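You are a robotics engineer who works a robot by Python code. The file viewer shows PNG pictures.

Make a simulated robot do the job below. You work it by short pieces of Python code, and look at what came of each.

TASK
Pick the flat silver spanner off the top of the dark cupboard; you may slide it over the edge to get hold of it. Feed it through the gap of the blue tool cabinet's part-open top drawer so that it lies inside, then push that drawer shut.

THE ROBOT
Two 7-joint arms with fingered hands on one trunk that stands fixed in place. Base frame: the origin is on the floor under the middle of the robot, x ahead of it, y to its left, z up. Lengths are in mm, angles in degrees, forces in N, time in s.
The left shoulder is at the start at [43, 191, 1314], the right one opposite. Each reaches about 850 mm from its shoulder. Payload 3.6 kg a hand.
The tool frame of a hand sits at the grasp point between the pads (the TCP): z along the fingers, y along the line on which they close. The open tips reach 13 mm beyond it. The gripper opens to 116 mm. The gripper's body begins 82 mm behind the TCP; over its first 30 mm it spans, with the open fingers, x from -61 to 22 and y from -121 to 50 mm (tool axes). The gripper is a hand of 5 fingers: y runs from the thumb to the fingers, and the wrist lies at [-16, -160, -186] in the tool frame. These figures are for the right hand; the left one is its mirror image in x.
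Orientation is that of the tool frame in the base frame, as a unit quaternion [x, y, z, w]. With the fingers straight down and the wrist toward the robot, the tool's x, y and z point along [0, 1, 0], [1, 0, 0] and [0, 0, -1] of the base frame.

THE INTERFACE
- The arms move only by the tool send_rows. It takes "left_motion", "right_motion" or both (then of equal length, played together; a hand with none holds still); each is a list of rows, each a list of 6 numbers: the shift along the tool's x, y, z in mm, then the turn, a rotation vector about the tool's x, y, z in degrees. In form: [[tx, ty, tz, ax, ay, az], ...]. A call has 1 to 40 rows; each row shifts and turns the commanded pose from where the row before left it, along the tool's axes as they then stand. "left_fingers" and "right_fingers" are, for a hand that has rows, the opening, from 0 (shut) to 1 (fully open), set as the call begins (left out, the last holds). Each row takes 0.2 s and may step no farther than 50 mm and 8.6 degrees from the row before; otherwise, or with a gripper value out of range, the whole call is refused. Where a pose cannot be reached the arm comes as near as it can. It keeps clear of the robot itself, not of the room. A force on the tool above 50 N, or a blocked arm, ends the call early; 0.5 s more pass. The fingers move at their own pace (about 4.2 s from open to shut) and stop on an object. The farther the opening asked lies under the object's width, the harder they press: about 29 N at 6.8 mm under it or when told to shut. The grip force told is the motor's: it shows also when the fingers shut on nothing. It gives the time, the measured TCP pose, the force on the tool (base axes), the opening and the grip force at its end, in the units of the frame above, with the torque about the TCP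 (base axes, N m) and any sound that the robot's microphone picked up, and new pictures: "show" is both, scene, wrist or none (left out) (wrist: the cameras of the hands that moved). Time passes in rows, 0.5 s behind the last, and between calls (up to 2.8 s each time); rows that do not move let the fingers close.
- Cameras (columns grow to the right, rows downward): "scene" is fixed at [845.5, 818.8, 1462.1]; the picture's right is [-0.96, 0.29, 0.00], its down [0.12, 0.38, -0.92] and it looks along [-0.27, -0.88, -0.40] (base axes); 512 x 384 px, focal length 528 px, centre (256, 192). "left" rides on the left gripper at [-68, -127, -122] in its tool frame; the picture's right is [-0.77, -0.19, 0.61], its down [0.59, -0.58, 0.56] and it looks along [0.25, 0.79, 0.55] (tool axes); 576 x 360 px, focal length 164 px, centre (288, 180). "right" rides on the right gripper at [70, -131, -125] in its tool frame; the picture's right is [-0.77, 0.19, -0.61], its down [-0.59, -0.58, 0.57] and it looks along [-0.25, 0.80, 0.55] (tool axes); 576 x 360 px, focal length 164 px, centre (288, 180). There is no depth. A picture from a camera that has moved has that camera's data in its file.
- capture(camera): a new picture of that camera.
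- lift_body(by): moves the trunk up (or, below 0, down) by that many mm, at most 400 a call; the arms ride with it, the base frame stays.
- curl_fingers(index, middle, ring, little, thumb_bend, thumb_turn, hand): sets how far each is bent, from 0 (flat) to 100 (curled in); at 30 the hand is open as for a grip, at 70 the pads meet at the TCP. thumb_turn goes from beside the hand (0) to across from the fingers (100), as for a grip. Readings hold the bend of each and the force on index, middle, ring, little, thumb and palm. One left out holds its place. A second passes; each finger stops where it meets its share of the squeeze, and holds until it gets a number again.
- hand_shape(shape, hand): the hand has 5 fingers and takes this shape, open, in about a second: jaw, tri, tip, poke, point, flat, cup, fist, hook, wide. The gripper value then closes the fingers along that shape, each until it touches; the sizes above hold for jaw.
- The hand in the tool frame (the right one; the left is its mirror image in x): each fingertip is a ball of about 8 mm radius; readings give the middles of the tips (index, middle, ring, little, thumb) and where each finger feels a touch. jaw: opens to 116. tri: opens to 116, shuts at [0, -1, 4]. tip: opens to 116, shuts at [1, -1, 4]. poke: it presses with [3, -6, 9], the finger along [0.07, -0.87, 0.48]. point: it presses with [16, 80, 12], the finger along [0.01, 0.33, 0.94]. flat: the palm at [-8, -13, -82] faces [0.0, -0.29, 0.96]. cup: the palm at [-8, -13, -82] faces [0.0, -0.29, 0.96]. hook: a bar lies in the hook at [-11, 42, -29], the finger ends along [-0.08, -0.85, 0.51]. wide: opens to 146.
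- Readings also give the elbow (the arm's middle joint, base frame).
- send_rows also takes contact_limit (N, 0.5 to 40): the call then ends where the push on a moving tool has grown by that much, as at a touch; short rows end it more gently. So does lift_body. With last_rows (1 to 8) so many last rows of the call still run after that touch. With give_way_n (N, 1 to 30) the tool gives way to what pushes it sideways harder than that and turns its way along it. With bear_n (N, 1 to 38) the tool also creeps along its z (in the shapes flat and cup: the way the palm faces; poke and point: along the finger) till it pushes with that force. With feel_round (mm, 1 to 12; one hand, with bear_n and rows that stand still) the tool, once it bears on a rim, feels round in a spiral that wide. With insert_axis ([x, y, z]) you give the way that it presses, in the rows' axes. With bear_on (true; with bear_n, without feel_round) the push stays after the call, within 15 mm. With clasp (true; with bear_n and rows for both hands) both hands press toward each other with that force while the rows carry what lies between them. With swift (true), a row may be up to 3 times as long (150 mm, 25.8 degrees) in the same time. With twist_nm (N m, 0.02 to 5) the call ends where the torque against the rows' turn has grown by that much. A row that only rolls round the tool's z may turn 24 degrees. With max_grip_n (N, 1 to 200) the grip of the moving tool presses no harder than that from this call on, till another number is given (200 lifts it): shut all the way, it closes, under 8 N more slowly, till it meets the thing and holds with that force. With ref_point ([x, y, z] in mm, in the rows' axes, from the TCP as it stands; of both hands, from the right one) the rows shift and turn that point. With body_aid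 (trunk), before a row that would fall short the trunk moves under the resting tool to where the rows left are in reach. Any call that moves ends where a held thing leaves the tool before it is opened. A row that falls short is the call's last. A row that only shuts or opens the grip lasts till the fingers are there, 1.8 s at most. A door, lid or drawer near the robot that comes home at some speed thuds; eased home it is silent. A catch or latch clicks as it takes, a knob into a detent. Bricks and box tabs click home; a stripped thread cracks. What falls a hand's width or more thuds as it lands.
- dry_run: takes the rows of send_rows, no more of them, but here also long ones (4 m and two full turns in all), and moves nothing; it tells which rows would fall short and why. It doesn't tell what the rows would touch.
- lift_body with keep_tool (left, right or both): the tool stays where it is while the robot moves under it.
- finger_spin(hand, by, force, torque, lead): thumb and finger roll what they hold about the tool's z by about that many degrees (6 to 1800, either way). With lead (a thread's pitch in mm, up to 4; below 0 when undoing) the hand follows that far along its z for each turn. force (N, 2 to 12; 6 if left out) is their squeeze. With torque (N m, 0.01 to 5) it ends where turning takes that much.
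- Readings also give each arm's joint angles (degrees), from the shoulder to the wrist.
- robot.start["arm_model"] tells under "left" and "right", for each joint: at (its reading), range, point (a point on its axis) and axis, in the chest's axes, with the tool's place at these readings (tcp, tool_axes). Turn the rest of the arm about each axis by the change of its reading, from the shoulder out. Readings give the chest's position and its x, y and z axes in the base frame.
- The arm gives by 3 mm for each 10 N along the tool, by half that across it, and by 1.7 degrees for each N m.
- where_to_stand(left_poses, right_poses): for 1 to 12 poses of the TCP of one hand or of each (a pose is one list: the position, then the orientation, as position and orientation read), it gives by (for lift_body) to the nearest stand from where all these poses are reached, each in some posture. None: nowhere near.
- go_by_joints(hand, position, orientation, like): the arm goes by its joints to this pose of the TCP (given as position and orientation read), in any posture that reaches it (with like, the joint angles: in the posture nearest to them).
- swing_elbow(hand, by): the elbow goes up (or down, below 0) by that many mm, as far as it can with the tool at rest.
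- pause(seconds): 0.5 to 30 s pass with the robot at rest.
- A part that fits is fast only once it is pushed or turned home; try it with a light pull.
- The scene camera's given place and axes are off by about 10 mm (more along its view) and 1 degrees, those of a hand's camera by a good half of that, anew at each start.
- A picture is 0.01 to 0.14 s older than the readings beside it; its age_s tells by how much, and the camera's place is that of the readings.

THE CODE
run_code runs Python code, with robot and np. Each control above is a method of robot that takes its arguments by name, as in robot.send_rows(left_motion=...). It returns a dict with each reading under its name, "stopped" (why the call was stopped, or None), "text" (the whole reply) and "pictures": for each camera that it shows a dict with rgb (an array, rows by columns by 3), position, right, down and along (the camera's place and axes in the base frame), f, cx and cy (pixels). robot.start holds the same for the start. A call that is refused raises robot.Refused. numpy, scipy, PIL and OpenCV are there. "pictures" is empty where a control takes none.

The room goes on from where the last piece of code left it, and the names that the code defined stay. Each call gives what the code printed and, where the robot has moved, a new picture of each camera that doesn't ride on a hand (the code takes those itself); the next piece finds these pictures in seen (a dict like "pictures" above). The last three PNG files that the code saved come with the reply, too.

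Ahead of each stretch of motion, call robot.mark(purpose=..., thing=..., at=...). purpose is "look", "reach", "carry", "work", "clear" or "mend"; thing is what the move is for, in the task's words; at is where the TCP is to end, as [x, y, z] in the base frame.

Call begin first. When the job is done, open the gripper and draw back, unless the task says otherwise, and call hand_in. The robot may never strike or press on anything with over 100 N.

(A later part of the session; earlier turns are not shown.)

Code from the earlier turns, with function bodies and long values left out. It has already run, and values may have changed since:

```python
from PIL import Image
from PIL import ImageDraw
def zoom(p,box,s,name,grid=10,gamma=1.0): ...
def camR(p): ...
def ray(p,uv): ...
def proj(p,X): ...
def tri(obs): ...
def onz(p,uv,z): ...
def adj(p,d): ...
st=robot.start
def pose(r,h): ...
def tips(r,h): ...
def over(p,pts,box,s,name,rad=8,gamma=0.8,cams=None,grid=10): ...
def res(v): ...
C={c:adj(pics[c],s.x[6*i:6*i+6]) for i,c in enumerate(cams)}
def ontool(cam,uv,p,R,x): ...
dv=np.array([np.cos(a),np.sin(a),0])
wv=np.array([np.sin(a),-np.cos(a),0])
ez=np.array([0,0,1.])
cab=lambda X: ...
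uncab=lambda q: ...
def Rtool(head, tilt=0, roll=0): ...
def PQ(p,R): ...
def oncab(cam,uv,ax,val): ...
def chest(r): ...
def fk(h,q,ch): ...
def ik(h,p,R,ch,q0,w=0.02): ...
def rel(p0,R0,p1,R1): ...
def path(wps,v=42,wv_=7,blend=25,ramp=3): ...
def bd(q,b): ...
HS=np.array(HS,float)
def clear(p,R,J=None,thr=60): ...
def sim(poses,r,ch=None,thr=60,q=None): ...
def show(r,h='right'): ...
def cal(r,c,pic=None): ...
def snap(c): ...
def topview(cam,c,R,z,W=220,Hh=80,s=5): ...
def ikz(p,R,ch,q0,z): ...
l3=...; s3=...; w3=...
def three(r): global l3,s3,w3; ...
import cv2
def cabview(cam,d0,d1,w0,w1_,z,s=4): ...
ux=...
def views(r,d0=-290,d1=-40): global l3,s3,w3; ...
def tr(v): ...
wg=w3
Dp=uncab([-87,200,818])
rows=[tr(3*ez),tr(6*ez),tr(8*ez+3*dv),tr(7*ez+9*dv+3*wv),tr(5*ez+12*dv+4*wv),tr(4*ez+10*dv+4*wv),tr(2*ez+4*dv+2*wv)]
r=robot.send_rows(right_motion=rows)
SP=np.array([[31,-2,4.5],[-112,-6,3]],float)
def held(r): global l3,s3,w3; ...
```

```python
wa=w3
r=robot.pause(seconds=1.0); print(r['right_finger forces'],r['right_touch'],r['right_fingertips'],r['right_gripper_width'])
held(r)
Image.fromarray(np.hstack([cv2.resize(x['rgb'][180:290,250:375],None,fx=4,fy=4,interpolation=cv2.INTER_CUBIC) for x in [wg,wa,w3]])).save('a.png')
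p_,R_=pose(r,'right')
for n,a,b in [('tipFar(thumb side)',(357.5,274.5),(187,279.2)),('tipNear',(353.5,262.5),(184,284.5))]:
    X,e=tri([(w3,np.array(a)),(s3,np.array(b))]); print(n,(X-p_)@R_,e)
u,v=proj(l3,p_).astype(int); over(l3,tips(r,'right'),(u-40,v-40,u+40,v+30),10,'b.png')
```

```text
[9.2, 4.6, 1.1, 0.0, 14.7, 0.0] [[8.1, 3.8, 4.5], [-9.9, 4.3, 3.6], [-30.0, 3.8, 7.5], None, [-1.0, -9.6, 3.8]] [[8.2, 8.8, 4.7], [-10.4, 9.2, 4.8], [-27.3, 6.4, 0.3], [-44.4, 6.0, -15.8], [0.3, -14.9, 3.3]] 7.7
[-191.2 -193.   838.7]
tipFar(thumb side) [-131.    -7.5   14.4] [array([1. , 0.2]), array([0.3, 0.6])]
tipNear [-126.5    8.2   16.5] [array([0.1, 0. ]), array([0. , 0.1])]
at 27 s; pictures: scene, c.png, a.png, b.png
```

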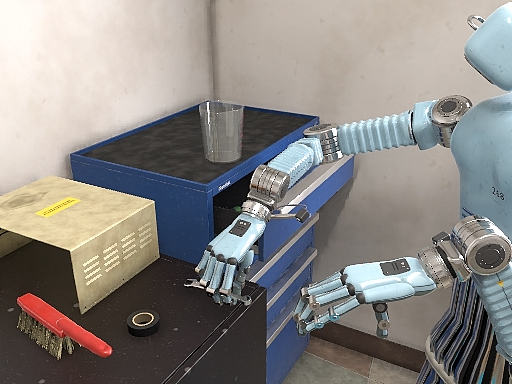

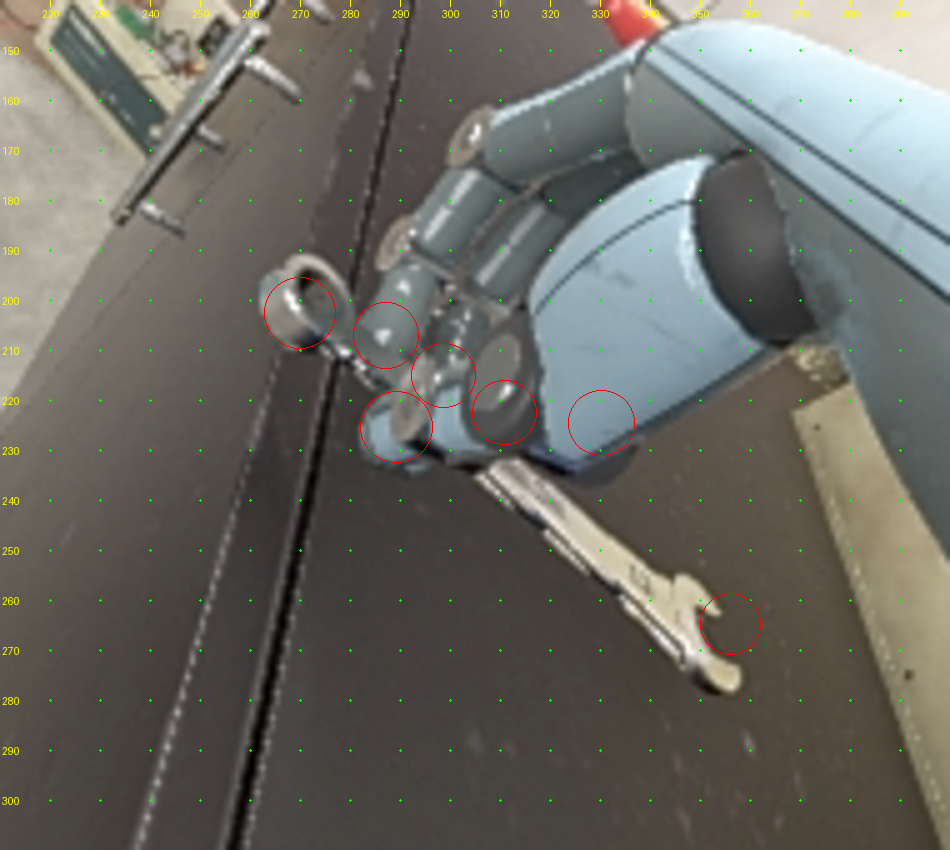

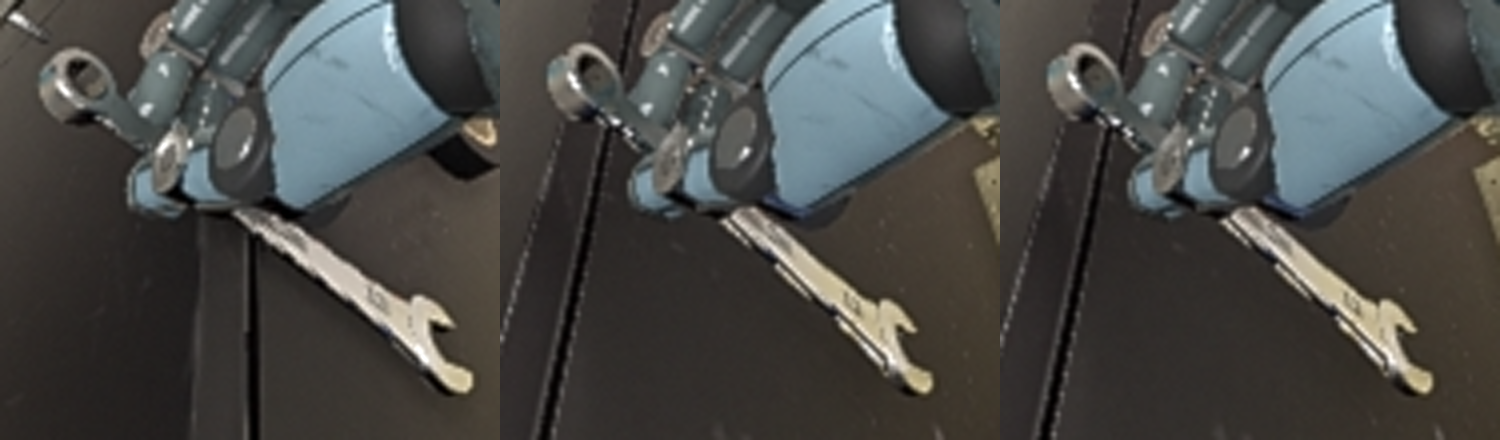

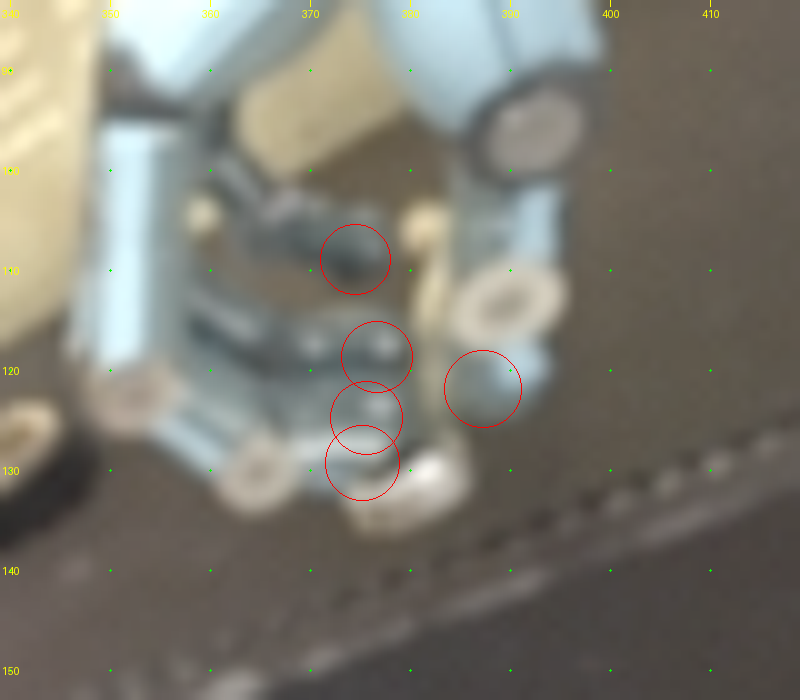

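```python
for n,uv,x in [('PIP',(352.5,122),17),('PIPout',(347.5,122),12),('DIP',(365,130),17),('MCPout',(349,93),10),('thIP',(389.7,113),10),('thIPout',(395.5,112),10),('thtipout',(394,119),0),('thMCPout',(399.5,92),0)]:
    print(n,ontool(l3,uv,p_,R_,x))
HS0=HS.copy()
HS=np.r_[HS0,[[31,-3,2,12],[-60,-2,11,8],[-90,-1,13,9],[-117,0,16,16]]]
ch0=chest(st)
TILT=25
Rd=Rtool(-45.3,TILT)
A0=(p_+200*ez,R_); A1=(uncab([-150,20,1030]),Rtool(-10,10)); A2=(uncab([-87,190,1010]),Rd); A3=(uncab([-87,200,960]),Rd)
rows,ps=path([A0,A1,A2,A3],v=36,wv_=6.5,blend=25)
q=ikz(*A0,ch0,np.array(r['right_joint angles']),1220)
q=sim(ps,r,ch0,q=q,thr=50)
q=sim([(uncab([-87,200,z]),Rd) for z in [930,900,870,840,820]],r,ch0,q=q,thr=50)
HS1=HS; HS=HS0
q=sim([(uncab([d,w,z]),Rd) for d,w,z in [(-87,200,900),(-100,210,970),(-180,260,970),(-265,300,950),(-265,300,875),(-200,300,875),(-105,300,875)]],r,ch0,q=q,thr=40)
HS=HS1
```

```text
PIP [ 17.   38.5 -37.1]
PIPout [ 12.   49.4 -39.9]
DIP [17.  24.4 -7.8]
MCPout [ 10.   20.2 -92.5]
thIP [ 10.  -26.4 -18.1]
thIPout [ 10.  -35.4 -15.1]
thtipout [  0.  -27.2   3. ]
thMCPout [  0.  -50.4 -43.8]
[ 653.1  -42.6 1038.7] [ 60.  42. -53.  78.  67. -44.   4.] 0.0 [ 308. -333. 1220.] {}
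[ 648.2  -49.8 1038.3] [ 60.  43. -53.  81.  65. -45.   8.] 0.0 [ 304. -341. 1219.] {}
[ 638.3  -64.3 1037.6] [ 58.  46. -52.  86.  59. -47.  16.] 0.0 [ 295. -353. 1218.] {}
[ 623.5  -86.  1036.6] [ 55.  49. -50.  92.  53. -51.  26.] 0.0 [ 283. -370. 1215.] {}
[ 608.7 -107.6 1035.5] [ 53.  51. -49.  97.  48. -56.  35.] 0.0 [ 271. -384. 1213.] {}
[ 593.9 -129.3 1034.5] [ 51.  54. -48. 102.  45. -60.  42.] 0.0 [ 259. -396. 1213.] {}
[ 579.  -151.  1033.4] [ 49.  56. -47. 106.  42. -65.  49.] 0.0 [ 248. -407. 1214.] {}
[ 564.2 -172.7 1032.4] [ 47.  58. -46. 110.  41. -70.  55.] 0.0 [ 238. -416. 1215.] {}
[ 549.5 -194.4 1031.3] [ 45.  60. -45. 113.  40. -74.  60.] 0.0 [ 228. -425. 1217.] {}
[ 535.1 -216.9 1029.9] [ 44.  62. -43. 115.  40. -78.  65.] 0.0 [ 219. -434. 1220.] {}
[ 521.8 -241.4 1027.5] [ 42.  64. -42. 116.  41. -81.  69.] 0.0 [ 207. -443. 1225.] {}
[ 509.4 -267.5 1024.4] [ 40.  67. -40. 116.  44. -82.  72.] 0.0 [ 195. -453. 1230.] {}
[ 497.1 -293.9 1021.2] [ 37.  70. -38. 115.  46. -83.  74.] 0.0 [ 182. -462. 1237.] {}
[ 484.8 -320.2 1018. ] [ 35.  72. -36. 114.  49. -83.  77.] 0.0 [ 169. -470. 1244.] {}
[ 472.6 -346.4 1014.6] [ 33.  75. -35. 113.  53. -83.  78.] 0.0 [ 157. -477. 1252.] {}
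[ 461.1 -370.6 1008.3] [ 31.  77. -33. 111.  55. -83.  80.] 0.0 [ 146. -482. 1257.] {'h-beaker': (44, [-47, 19, -93])}
[ 452.6 -386.1  990. ] [ 28.  78. -33. 109.  55. -81.  81.] 0.0 [ 138. -484. 1255.] {'h-cab': (39, [-28, 45, -40]), 'h-front': (40, [-117, 0, 16]), 'h-beaker': (40, [-47, 19, -93])}
[ 448.8 -391.2  970.6] [ 26.  77. -34. 108.  54. -79.  81.] 0.0 [ 134. -484. 1247.] {'h-cab': (25, [-28, 45, -40]), 'h-front': (26, [-117, 0, 16]), 'h-handle': (40, [-117, 0, 16]), 'h-beaker': (39, [-47, 19, -93])}
[ 447.1 -393.1  960. ] [ 25.  76. -35. 107.  53. -78.  81.] 0.0 [ 133. -484. 1243.] {'h-cab': (20, [-10, 45, -40]), 'h-front': (20, [-117, 0, 16]), 'h-handle': (35, [-117, 0, 16]), 'h-beaker': (39, [-10, 19, -93])}
[ 447.1 -393.1  930. ] [ 24.  73. -37. 105.  49. -75.  81.] 0.0 [ 133. -479. 1227.] {'h-cab': (19, [-10, 45, -40]), 'h-front': (15, [0, -16, 2]), 'h-handle': (30, [0, -16, 2]), 'h-beaker': (39, [-47, 19, -93])}
[ 447.1 -393.1  900. ] [ 23.  71. -39. 102.  46. -73.  82.] 0.0 [ 134. -473. 1210.] {'h-cab': (18, [-47, 19, -93]), 'h-front': (13, [0, -24, -19]), 'h-handle': (28, [0, -24, -19]), 'h-beaker': (39, [-47, 19, -93])}
[ 447.1 -393.1  870. ] [ 22.  67. -40.  98.  43. -70.  81.] 0.0 [ 135. -467. 1193.] {'h-cab': (17, [-47, 19, -93]), 'h-front': (13, [0, -24, -19]), 'h-handle': (28, [0, -24, -19]), 'h-floor': (41, [-117, 0, 16]), 'h-beaker': (41, [-47, 19, -93])}
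[ 447.1 -393.1  840. ] [ 22.  64. -42.  94.  40. -67.  81.] 0.0 [ 137. -458. 1177.] {'h-cab': (20, [-47, 19, -93]), 'h-cablow': (44, [-10, 32, -10]), 'h-front': (13, [0, -24, -19]), 'h-handle': (34, [0, -30, -50]), 'h-floor': (11, [-117, 0, 16])}
[ 447.1 -393.1  820. ] [ 21.  62. -43.  91.  38. -65.  81.] 0.0 [ 138. -452. 1166.] {'h-cab': (32, [-47, 19, -93]), 'h-cablow': (26, [-10, 32, -10]), 'h-front': (13, [0, -24, -19]), 'h-handle': (28, [-42, -85, -122]), 'h-floor': (-8, [-117, 0, 16])}
[ 447.1 -393.1  900. ] [ 23.  71. -39. 102.  46. -73.  82.] 0.0 [ 134. -473. 1210.] {'h-cab': (18, [-47, 19, -93]), 'h-front': (13, [0, -24, -19]), 'h-handle': (28, [0, -24, -19]), 'h-beaker': (39, [-47, 19, -93])}
[ 430.8 -390.9  970. ] [ 23.  79. -34. 111.  54. -78.  83.] 0.0 [ 121. -490. 1256.] {'h-cab': (36, [10, 45, -40]), 'h-front': (38, [0, -16, 2])}
[ 339.  -369.2  970. ] [  9.  93. -31. 131.  51. -72.  99.] 0.0 [  72. -504. 1312.] {'h-front': (27, [-10, 32, -10]), 'h-handle': (30, [10, 32, -10])}
[ 250.8 -337.   950. ] [-23.  68.  -1. 144.  36. -89.  88.] 2.3 [ -33. -481. 1201.] {}
[ 250.8 -337.   875. ] [-22.  61. -13. 135.  22. -82.  86.] 0.0 [ -44. -460. 1161.] {'h-handle': (21, [10, 33, -66])}
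[ 296.5 -383.2  875. ] [-17.  64. -10. 125.  30. -77.  80.] 0.0 [ -18. -470. 1169.] {'h-front': (-8, [10, 33, -66]), 'h-handle': (-11, [-10, 33, -66])}
[ 363.3 -450.7  875. ] [ -6.  65. -10. 106.  39. -71.  68.] 0.0 [  28. -474. 1170.] {'h-cab': (35, [-47, 19, -93]), 'h-front': (-4, [0, -24, -19]), 'h-handle': (10, [0, -24, -19])}
at 27 s; pictures: none, as the robot has not moved
```

```python
robot.mark(purpose='carry',thing='flat silver spanner',at=[float(v) for v in uncab([-83,200,824])])
r=robot.lift_body(by=200); show(r); held(r)
A2=(uncab([-83,190,1015]),Rd); A3=(uncab([-83,200,965]),Rd)
rows,ps=path([pose(r,'right'),A1,A2,A3],v=36,wv_=6.5,blend=25)
print(robot.dry_run(right_motion=rows+[rel(*A3,uncab([-83,200,820]),Rd)])['text'])
q=sim(ps[::2],r,thr=60)
print(r['left_position'])
```

```text
stopped: None
clock: 30.1
right_position: [653.8, -43.1, 1039.1]
right_orientation: [0.425, 0.905, 0.007, 0.004]
right_force: [0.2, -0.2, 0.5]
right_torque: [0.05, 0.0, -0.01]
right_gripper_width: 7.8
right_grasp_force: 16.4
right_shape: jaw
right_bend: [70.0, 70.0, 71.0, 72.0, 65.0, 100.0]
right_finger forces: [8.7, 3.9, 0.9, 0.1, 13.4, 0.0]
right_fingertips: [[9.5, 8.0, 4.5], [-9.5, 8.0, 3.9], [-26.7, 5.6, -1.2], [-44.4, 6.0, -15.8], [0.0, -16.2, 3.9]]
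right_touch: [[8.7, 3.5, 4.0], [-10.2, 2.1, 2.9], [-31.3, 1.7, 6.1], -, [-0.2, -9.6, 4.7]]
right_joint angles: [55.5, 37.9, -42.4, 78.4, 62.1, -50.1, -0.4]
right_elbow: [302.8, -324.4, 1192.5]
trunk travel left (down, up): [-502.0, 260.0]
chest position: [9.6, 0.6, 1309.4]
chest axes: [[0.9996, 0.0, -0.03], [0.0, 1.0, 0.0], [0.03, 0.0, 0.9996]]
[-190.4 -193.2 1039.1]
every row is in reach
right fingertips at the last pose, as now bent (base frame): [[458.0, -393.0, 815.0], [444.0, -407.0, 815.0], [432.0, -419.0, 820.0], [425.0, -435.0, 834.0], [436.0, -384.0, 825.0]]
[ 653.8  -43.1 1039.1] [ 55.  38. -42.  78.  62. -50.  -0.] 0.0 [ 301. -322. 1191.] {}
[ 638.9  -64.7 1038. ] [ 52.  41. -41.  86.  55. -53.  10.] 0.0 [ 287. -340. 1186.] {}
[ 609.2 -107.9 1035.8] [ 47.  45. -38.  97.  45. -62.  28.] 0.0 [ 262. -368. 1177.] {}
[ 579.4 -151.1 1033.6] [ 42.  49. -35. 106.  39. -71.  41.] 0.0 [ 239. -390. 1173.] {}
[ 549.7 -194.3 1031.4] [ 38.  53. -33. 112.  36. -80.  52.] 0.0 [ 219. -407. 1173.] {}
[ 522.3 -241.6 1028.2] [ 34.  56. -29. 115.  36. -87.  60.] 0.0 [ 199. -425. 1176.] {}
[ 498.4 -295.  1023.4] [ 29.  60. -24. 115.  41. -91.  65.] 0.0 [ 175. -443. 1184.] {}
[ 474.8 -348.5 1018.4] [ 25.  64. -18. 112.  46. -94.  69.] 0.0 [ 152. -458. 1193.] {'h-beaker': (49, [-47, 33, -66])}
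[ 455.4 -388.9  995. ] [ 20.  66. -15. 108.  47. -92.  71.] 0.0 [ 132. -465. 1192.] {'h-cab': (41, [-28, 45, -40]), 'h-front': (46, [-117, 0, 16]), 'h-handle': (58, [-117, 0, 16]), 'h-beaker': (36, [-47, 19, -93])}
[ 449.9 -396.   965. ] [ 17.  64. -16. 106.  45. -89.  71.] 0.0 [ 122. -464. 1182.] {'h-cab': (19, [-10, 45, -40]), 'h-front': (26, [-117, 0, 16]), 'h-handle': (40, [-117, 0, 16]), 'h-beaker': (35, [-28, 19, -93])}
[530.6, 205.0, 1125.0]
at 30 s; pictures: scene, b.png, c.png
```

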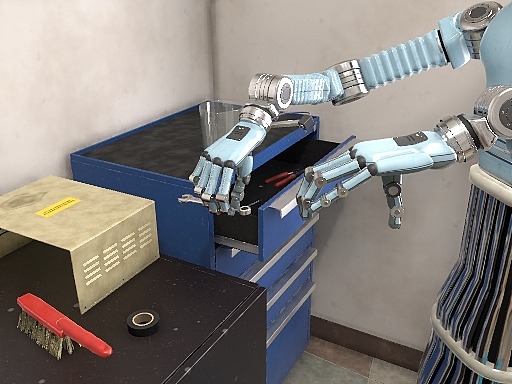

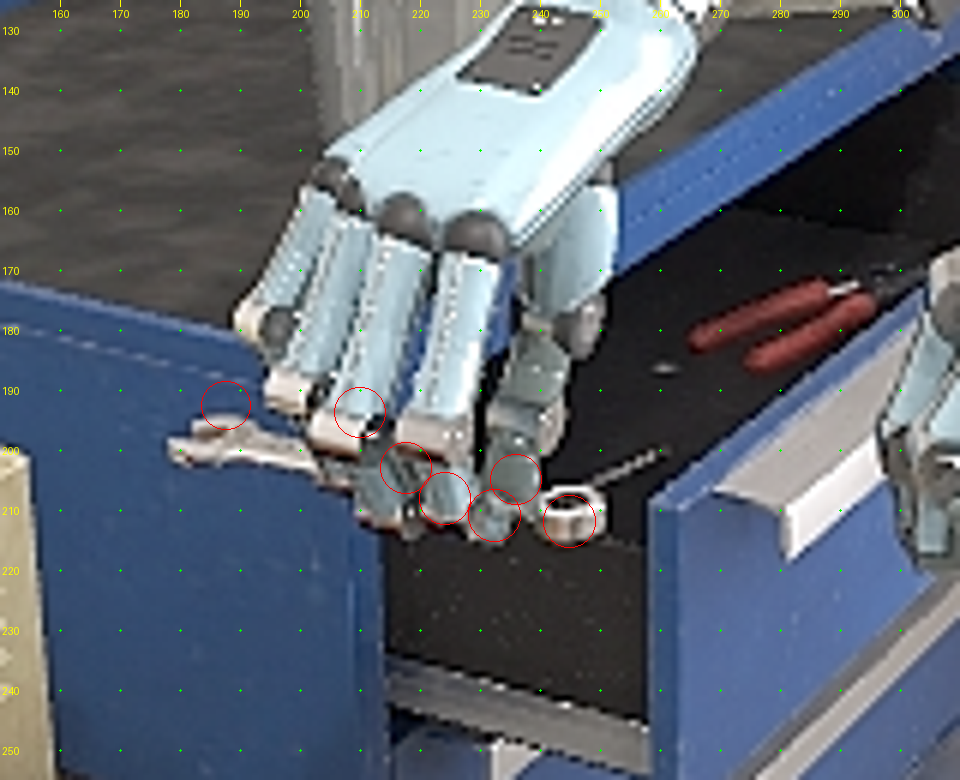

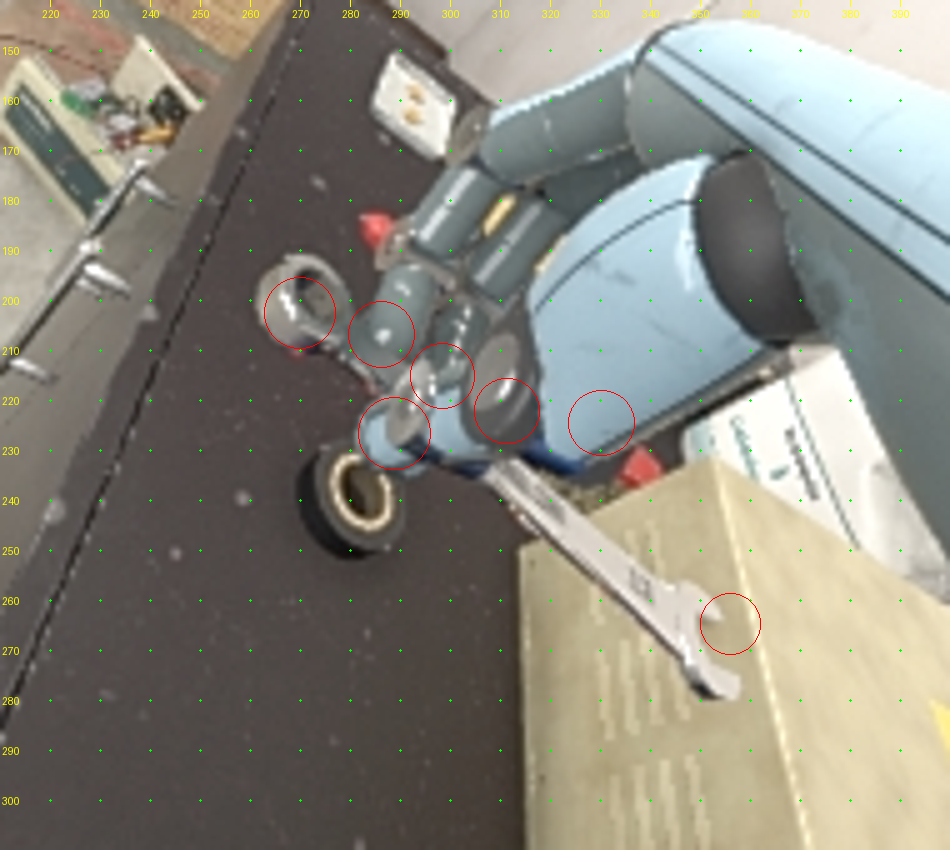

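```python
A3=(uncab([-84,200,970]),Rd)
rows,ps=path([pose(r,'right'),A1,A2,A3],v=32,wv_=6,blend=25,ramp=4)
r=robot.send_rows(right_motion=rows); show(r); held(r)
def edges(cam,name,box,s):
    zoom(cam,box,s,name,grid=0,gamma=0.7)
    im=Image.open(name); d=ImageDraw.Draw(im)
    for a,b in [([0,0,968],[0,671,968]),([-126,22,929],[-126,645,929]),([-175,48,925],[-175,620,925]),([0,22,930],[0,650,930])]:
        for X in np.linspace(uncab(a),uncab(b),60):
            if (X-cam['position'])@cam['along']>10:
                u,v=(proj(cam,X)-box[:2])*s; d.ellipse([u-1,v-1,u+1,v+1],fill=(255,0,0))
    im.save(name)
edges(w3,'c.png',(100,60,500,360),3); edges(s3,'b.png',(190,30,380,270),4)
```

```text
stopped: None
clock: 34.4
right_position: [446.8, -396.2, 971.4]
right_orientation: [0.903, 0.37, -0.085, -0.202]
right_force: [-0.4, 0.5, -0.3]
right_torque: [0.04, -0.03, -0.01]
right_gripper_width: 8.2
right_grasp_force: 15.4
right_shape: jaw
right_bend: [70.0, 70.0, 71.0, 72.0, 65.0, 100.0]
right_finger forces: [7.9, 4.4, 1.1, 0.0, 12.9, 0.0]
right_fingertips: [[9.5, 8.0, 4.5], [-9.5, 8.0, 3.9], [-26.7, 5.6, -1.2], [-44.4, 6.0, -15.8], [0.0, -16.2, 3.9]]
right_touch: [[9.3, 2.8, 3.8], [-9.7, 3.0, 3.0], [-29.4, 1.8, 6.5], -, [0.5, -10.7, 4.0]]
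right_joint angles: [18.1, 66.6, -17.9, 106.4, 46.9, -88.5, 72.2]
right_elbow: [123.5, -469.3, 1194.3]
right joints allow a turn about the tool's z of: [80.0, -100.0]
trunk travel left (down, up): [-502.0, 260.0]
chest position: [8.8, 0.3, 1310.4]
chest axes: [[0.9996, 0.0, -0.0294], [0.0, 1.0, 0.0002], [0.0294, -0.0002, 0.9996]]
[-85.  202.3 971.4]
at 34 s; pictures: scene, c.png, b.png
```

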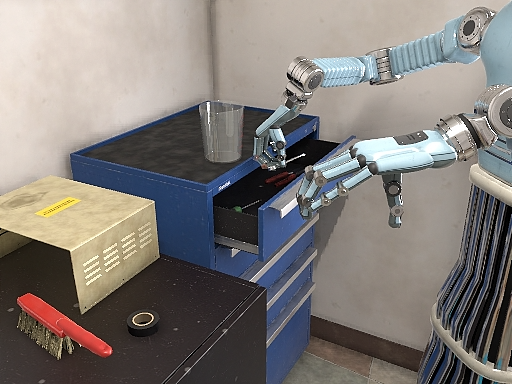

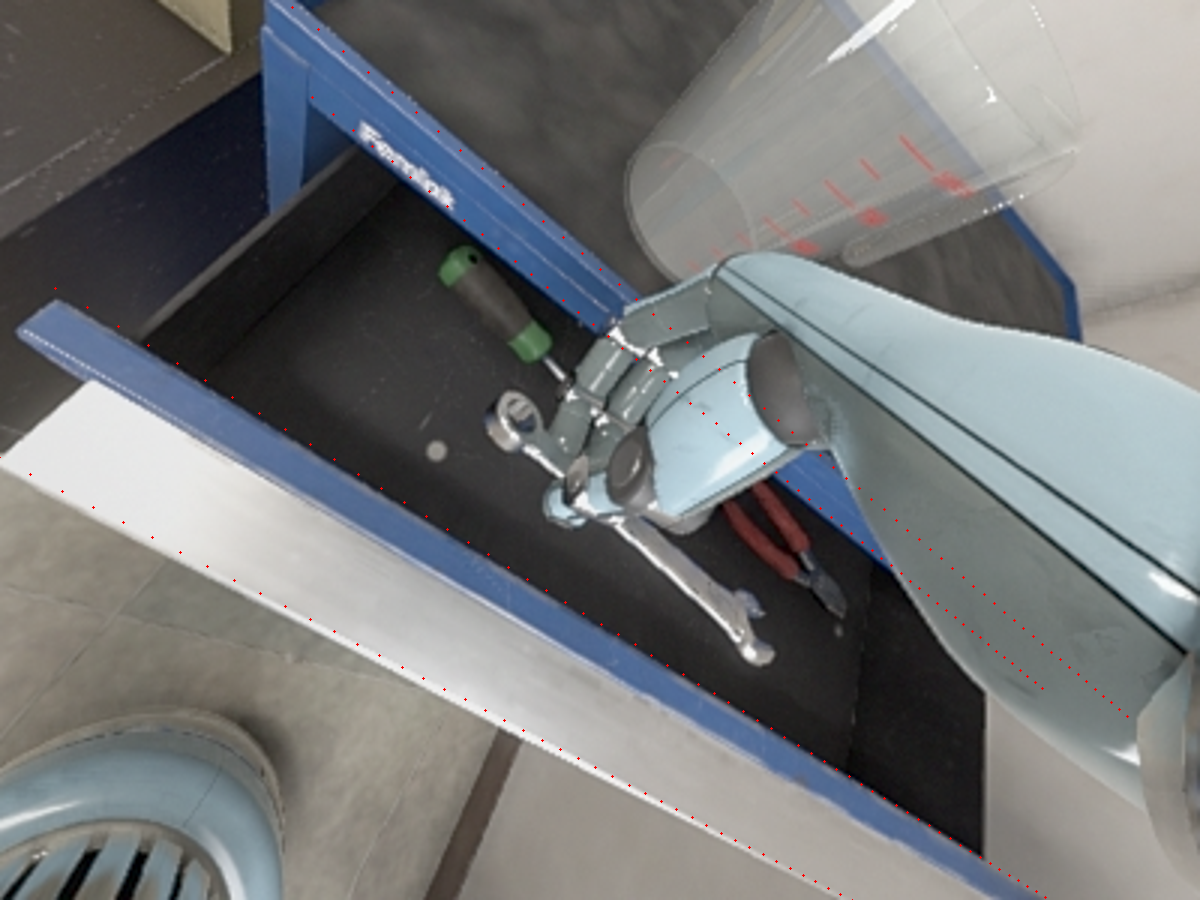

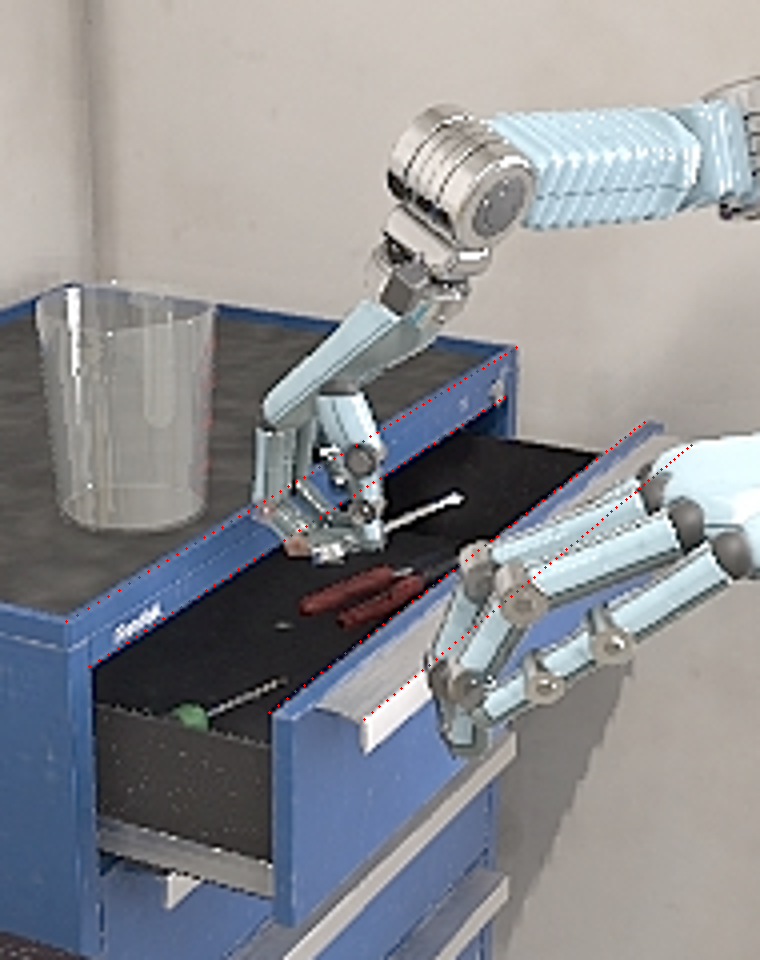

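```python
print(oncab(s3,(253.3,148),1,194),oncab(s3,(286.3,150),1,204),oncab(s3,(300,114),1,235),oncab(s3,(307,106),1,230))
X,e=tri([(w3,np.array((245.3,210.3))),(C['right'],np.array((185.2,219.)))]);print(cab(X),e)
X,e=tri([(w3,np.array((355,278.5))),(s3,np.array((305,154.3)))]);print(cab(X),e)
zoom(s3,(240,100,320,180),11,'a.png',gamma=0.8)
```

```text
[ -16.7  194.  1005.7] [-108.2  204.  1012.8] [-129.1  235.  1102.5] [-149.7  230.  1126.8]
[-70.3 178.4 798.6] [array([ 0.5, -0.6]), array([-0.6,  0.1])]
[-104.7  330.2  960.6] [array([-0.1, -0.1]), array([ 0., -0.])]
at 34 s; pictures: a.png
```

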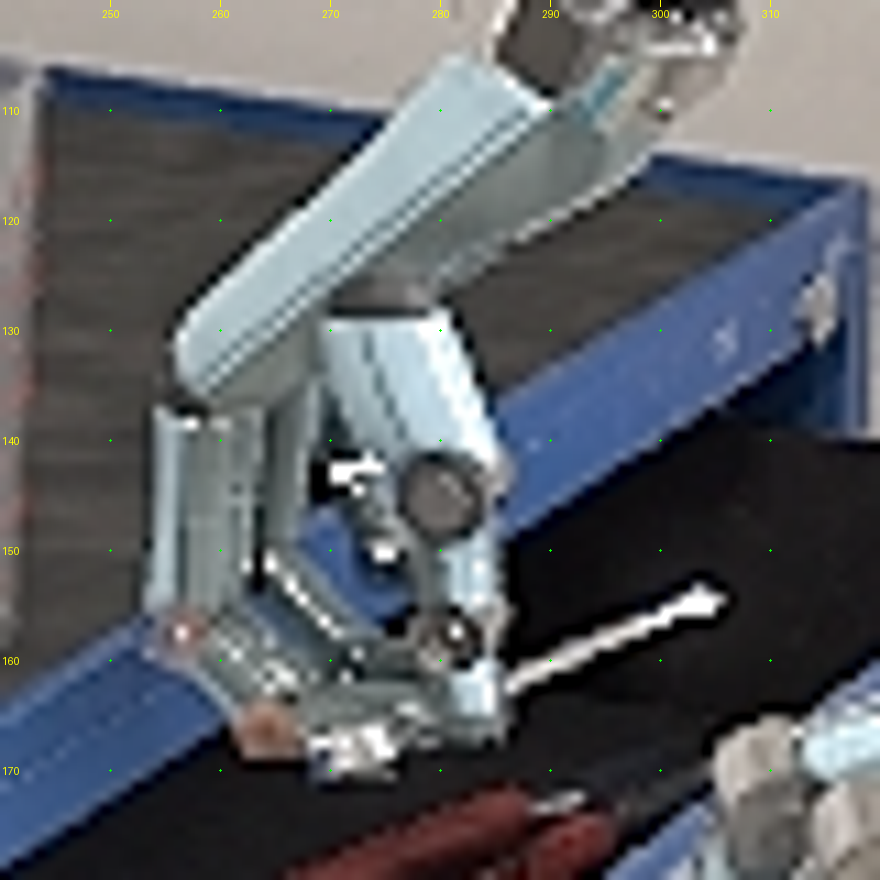

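```python
robot.mark(purpose='carry',thing='flat silver spanner (through the gap of the top drawer)',at=[float(v) for v in uncab([-87,201,818])])
rows,ps=path([pose(r,'right'),(uncab([-87.5,201,950]),Rd),(uncab([-87,201,838]),Rd)],v=20,blend=8,ramp=3)
r=robot.send_rows(right_motion=rows); print(r['stopped'],cab(r['right_position']),r['right_force'],r['right_finger forces'])
if not r['stopped'] and np.linalg.norm(r['right_force'])<3:
    p_,R_=pose(r,'right')
    rows=[tr(-s_*ez) for s_ in [4,4,3,2,2,1.5,1.5,1.5,1,1]]
    r=robot.send_rows(right_motion=rows,contact_limit=2.5)
show(r); held(r)
over(w3,tips(r,'right'),(180,110,420,330),4,'c.png',gamma=0.55)
```

```text
None [-85.3 199.9 838. ] [0.4, -0.1, -0.9] [7.9, 4.3, 1.0, 0.0, 12.9, 0.1]
stopped: stopped in row 10 (right hand): the force on the tool changed by as much as was asked; the commanded pose now lies on the row's line, as far along as the tool got
clock: 39.3
right_position: [447.8, -393.0, 818.8]
right_orientation: [0.904, 0.371, -0.082, -0.198]
right_force: [-0.4, -0.9, 1.4]
right_torque: [-0.04, -0.07, -0.03]
right_gripper_width: 8.0
right_grasp_force: 15.4
right_shape: jaw
right_bend: [69.0, 70.0, 71.0, 72.0, 65.0, 100.0]
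right_finger forces: [7.2, 6.1, 1.2, 0.1, 12.3, 0.0]
right_fingertips: [[9.0, 8.5, 5.0], [-9.5, 8.0, 3.9], [-26.7, 5.6, -1.2], [-44.4, 6.0, -15.8], [0.0, -16.2, 3.9]]
right_touch: [[8.6, 2.7, 4.7], [-8.8, 3.3, 3.4], [-26.8, 2.9, 5.8], -, [0.4, -9.9, 4.3]]
right_joint angles: [14.6, 54.0, -28.3, 89.9, 32.1, -70.6, 71.9]
right_elbow: [118.2, -431.2, 1126.6]
right joints allow a turn about the tool's z of: [60.0, -40.0]
trunk travel left (down, up): [-502.0, 261.0]
chest position: [9.3, 0.6, 1309.9]
chest axes: [[0.9996, -0.0001, -0.0296], [0.0001, 1.0, 0.0001], [0.0296, -0.0001, 0.9996]]
stopped in row 10 (right hand): the force on the tool changed by as much as was asked; the commanded pose now lies on the row's line, as far along as the tool got
[-86.6 199.4 818.8]
at 39 s; pictures: scene, b.png, c.png
```

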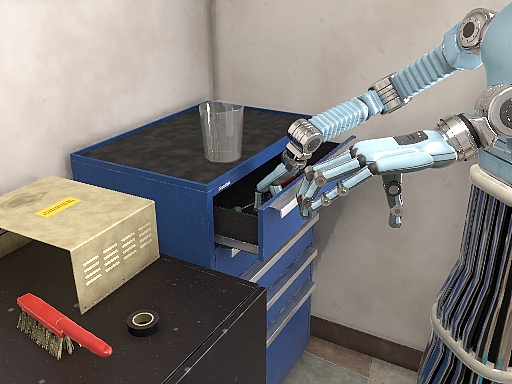

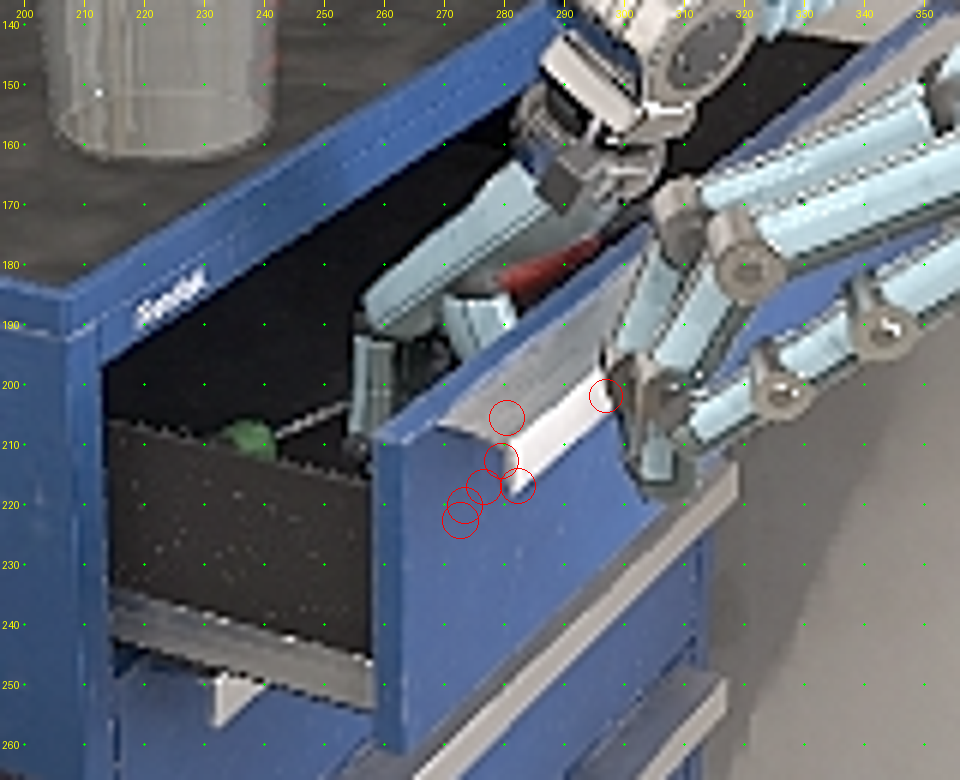

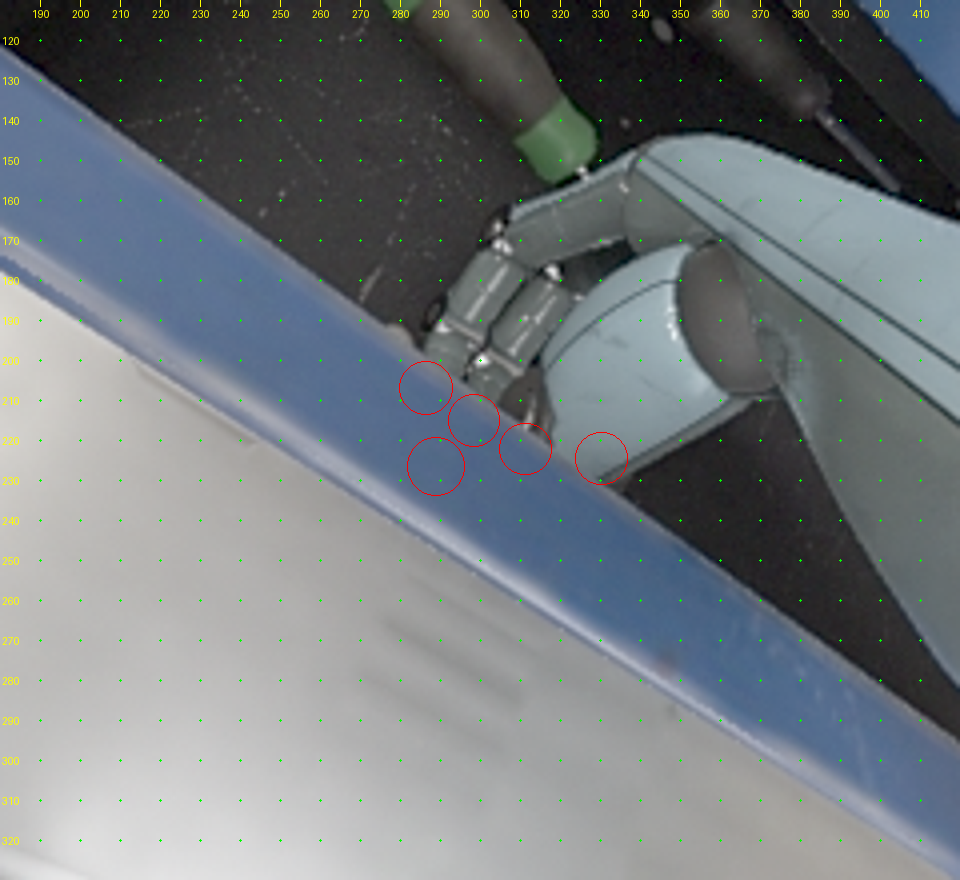

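```python
robot.mark(purpose='clear',thing='flat silver spanner',at=[float(v) for v in uncab([-87,200,975])])
p_,R_=pose(r,'right')
rows=[[0]*6]*3+[tr(s_*ez) for s_ in [2,6,10,10,5]]
r=robot.send_rows(right_motion=rows,right_fingers=0.2); show(r); held(r)
over(w3,tips(r,'right'),(180,110,420,330),4,'c.png',gamma=0.55)
```

```text
stopped: None
clock: 41.9
right_position: [446.7, -393.0, 851.1]
right_orientation: [0.903, 0.371, -0.082, -0.199]
right_force: [-0.2, 0.0, -0.1]
right_torque: [-0.01, 0.02, -0.02]
right_gripper_width: 22.8
right_grasp_force: 0.1
right_shape: jaw
right_bend: [62.0, 62.0, 62.0, 62.0, 61.0, 100.0]
right_finger forces: [0.0, 0.0, 0.0, 0.0, 0.1, 0.0]
right_fingertips: [[9.3, 18.9, 5.6], [-9.2, 18.5, 5.2], [-27.0, 20.2, -0.1], [-43.5, 22.9, -15.6], [-0.1, -21.0, 5.6]]
right_joint angles: [14.5, 56.9, -26.0, 95.0, 34.7, -74.8, 72.2]
right_elbow: [116.2, -440.4, 1137.0]
right joints allow a turn about the tool's z of: [70.0, -40.0]
trunk travel left (down, up): [-502.0, 261.0]
chest position: [9.5, 0.6, 1309.9]
chest axes: [[0.9996, -0.0001, -0.0298], [0.0001, 1.0, 0.0001], [0.0298, -0.0001, 0.9996]]
[-87.4 200.2 851.1]
at 42 s; pictures: scene, b.png, c.png
```

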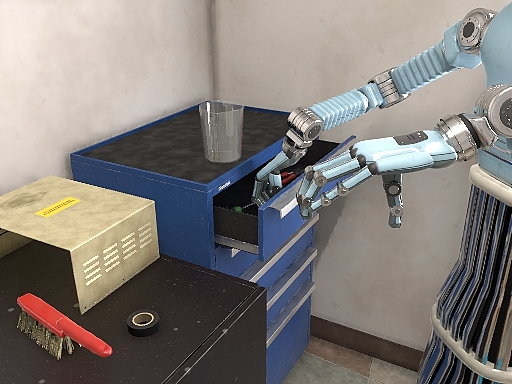

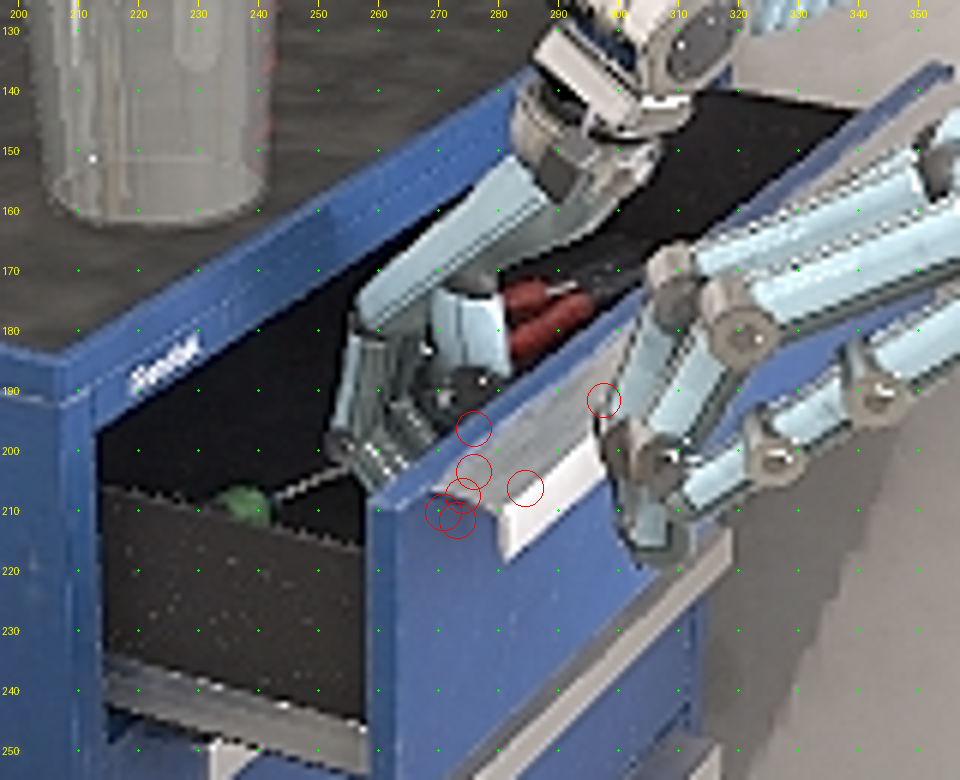

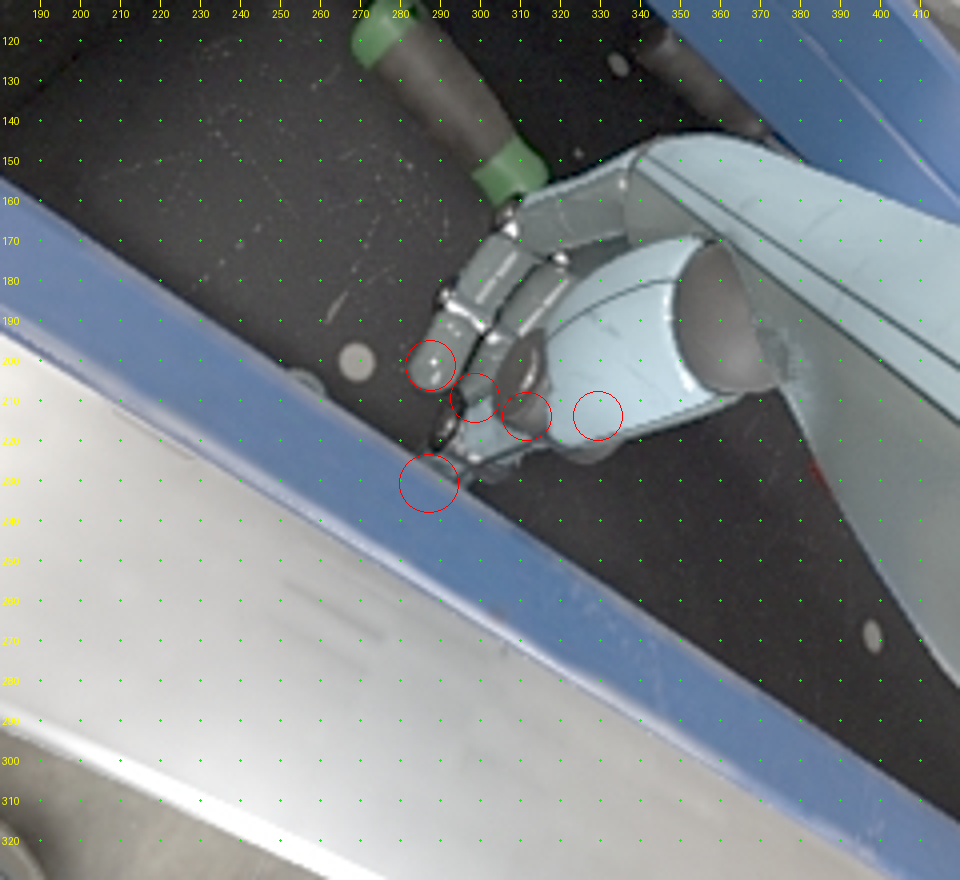

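```python
rows,ps=path([pose(r,'right'),(uncab([-88,201,945]),Rd),(uncab([-95,205,975]),Rd)],v=24,blend=8,ramp=3)
r=robot.send_rows(right_motion=rows,right_fingers=0.11); show(r); held(r)
over(w3,[],(150,110,420,330),4,'c.png',gamma=0.7)
HS=HS0
B1=(uncab([-190,240,978]),Rd); B2=(uncab([-272,255,945]),Rd); B3=(uncab([-272,255,872]),Rd); B4=(uncab([-110,255,872]),Rd)
rowsB,psB=path([pose(r,'right'),B1,B2,B3],v=36,blend=16)
print(robot.dry_run(right_motion=rowsB+[rel(*B3,*B4)])['text']); sim(psB+[B4],r,thr=45)
```

```text
stopped: None
clock: 43.9
right_position: [437.1, -390.4, 974.1]
right_orientation: [0.903, 0.371, -0.083, -0.198]
right_force: [0.7, -0.1, -0.1]
right_torque: [-0.01, -0.03, -0.02]
right_gripper_width: 11.8
right_grasp_force: 0.2
right_shape: jaw
right_bend: [66.0, 65.0, 65.0, 65.0, 64.0, 100.0]
right_finger forces: [0.0, 0.0, 0.1, 0.1, 0.0, 0.0]
right_fingertips: [[8.9, 14.3, 4.6], [-10.3, 14.0, 4.9], [-27.0, 15.0, 0.1], [-43.9, 18.7, -15.9], [0.5, -15.0, 3.6]]
right_joint angles: [16.3, 67.9, -17.3, 109.8, 47.1, -88.7, 74.3]
right_elbow: [113.4, -473.4, 1198.5]
right joints allow a turn about the tool's z of: [90.0, -110.0]
trunk travel left (down, up): [-502.0, 261.0]
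chest position: [8.8, -0.2, 1309.1]
chest axes: [[0.9996, 0.0, -0.0294], [0.0, 1.0, 0.0001], [0.0294, -0.0001, 0.9996]]
[-96.  205.2 974.1]
every row is in reach
right fingertips at the last pose, as now bent (base frame): [[407.0, -417.0, 862.0], [393.0, -430.0, 862.0], [383.0, -444.0, 866.0], [378.0, -463.0, 879.0], [382.0, -405.0, 876.0]]
[ 437.1 -390.4  974.1] [ 16.  68. -17. 110.  47. -89.  74.] 0.0 [ 115. -473. 1197.] {'h-cab': (34, [10, 45, -40]), 'h-front': (43, [0, -16, 2])}
[ 427.2 -385.8  974.5] [ 15.  68. -17. 112.  47. -89.  76.] 0.0 [ 109. -475. 1198.] {'h-cab': (44, [10, 45, -40]), 'h-front': (41, [0, -16, 2])}
[ 407.3 -376.5  975.4] [ 11.  70. -15. 117.  47. -90.  79.] 0.0 [  95. -479. 1200.] {'h-front': (42, [0, -16, 2])}
[ 377.5 -362.7  976.6] [  6.  71. -13. 124.  47. -91.  83.] 0.0 [  77. -484. 1204.] {'h-front': (34, [10, 32, -10]), 'h-handle': (40, [10, 32, -10])}
[ 348.6 -348.2  975.7] [  1.  72. -12. 131.  46. -92.  87.] 0.0 [  59. -487. 1207.] {'h-front': (35, [10, 32, -10]), 'h-handle': (36, [10, 32, -10])}
[ 322.5 -331.5  966.5] [ -2.  71. -12. 136.  43. -93.  91.] 0.0 [  46. -486. 1202.] {'h-handle': (28, [10, 32, -10])}
[ 297.7 -314.2  954.2] [ -5.  70. -15. 141.  38. -94.  94.] 0.0 [  35. -483. 1193.] {'h-handle': (36, [10, 32, -10])}
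[ 280.4 -302.1  935.6] [ -7.  68. -19. 142.  32. -94.  96.] 0.0 [  25. -478. 1180.] {'h-handle': (34, [10, 45, -40])}
[ 277.9 -300.3  904.9] [ -8.  65. -23. 139.  27. -91.  95.] 0.0 [  18. -471. 1165.] {'h-handle': (28, [-10, 45, -40])}
[ 277.8 -300.3  883. ] [ -8.  63. -26. 136.  23. -89.  95.] 0.0 [  14. -465. 1156.] {'h-handle': (28, [10, 33, -66])}
[ 277.8 -300.3  872. ] [ -9.  62. -27. 134.  22. -87.  95.] 0.0 [  12. -462. 1151.] {'h-handle': (28, [10, 33, -66])}
[ 391.8 -415.5  872. ] [  3.  65. -20. 106.  39. -73.  75.] 0.0 [  66. -471. 1171.] {'h-cab': (40, [-47, 19, -93]), 'h-front': (-9, [0, -24, -19]), 'h-handle': (5, [0, -24, -19])}
at 44 s; pictures: scene, b.png, c.png
```

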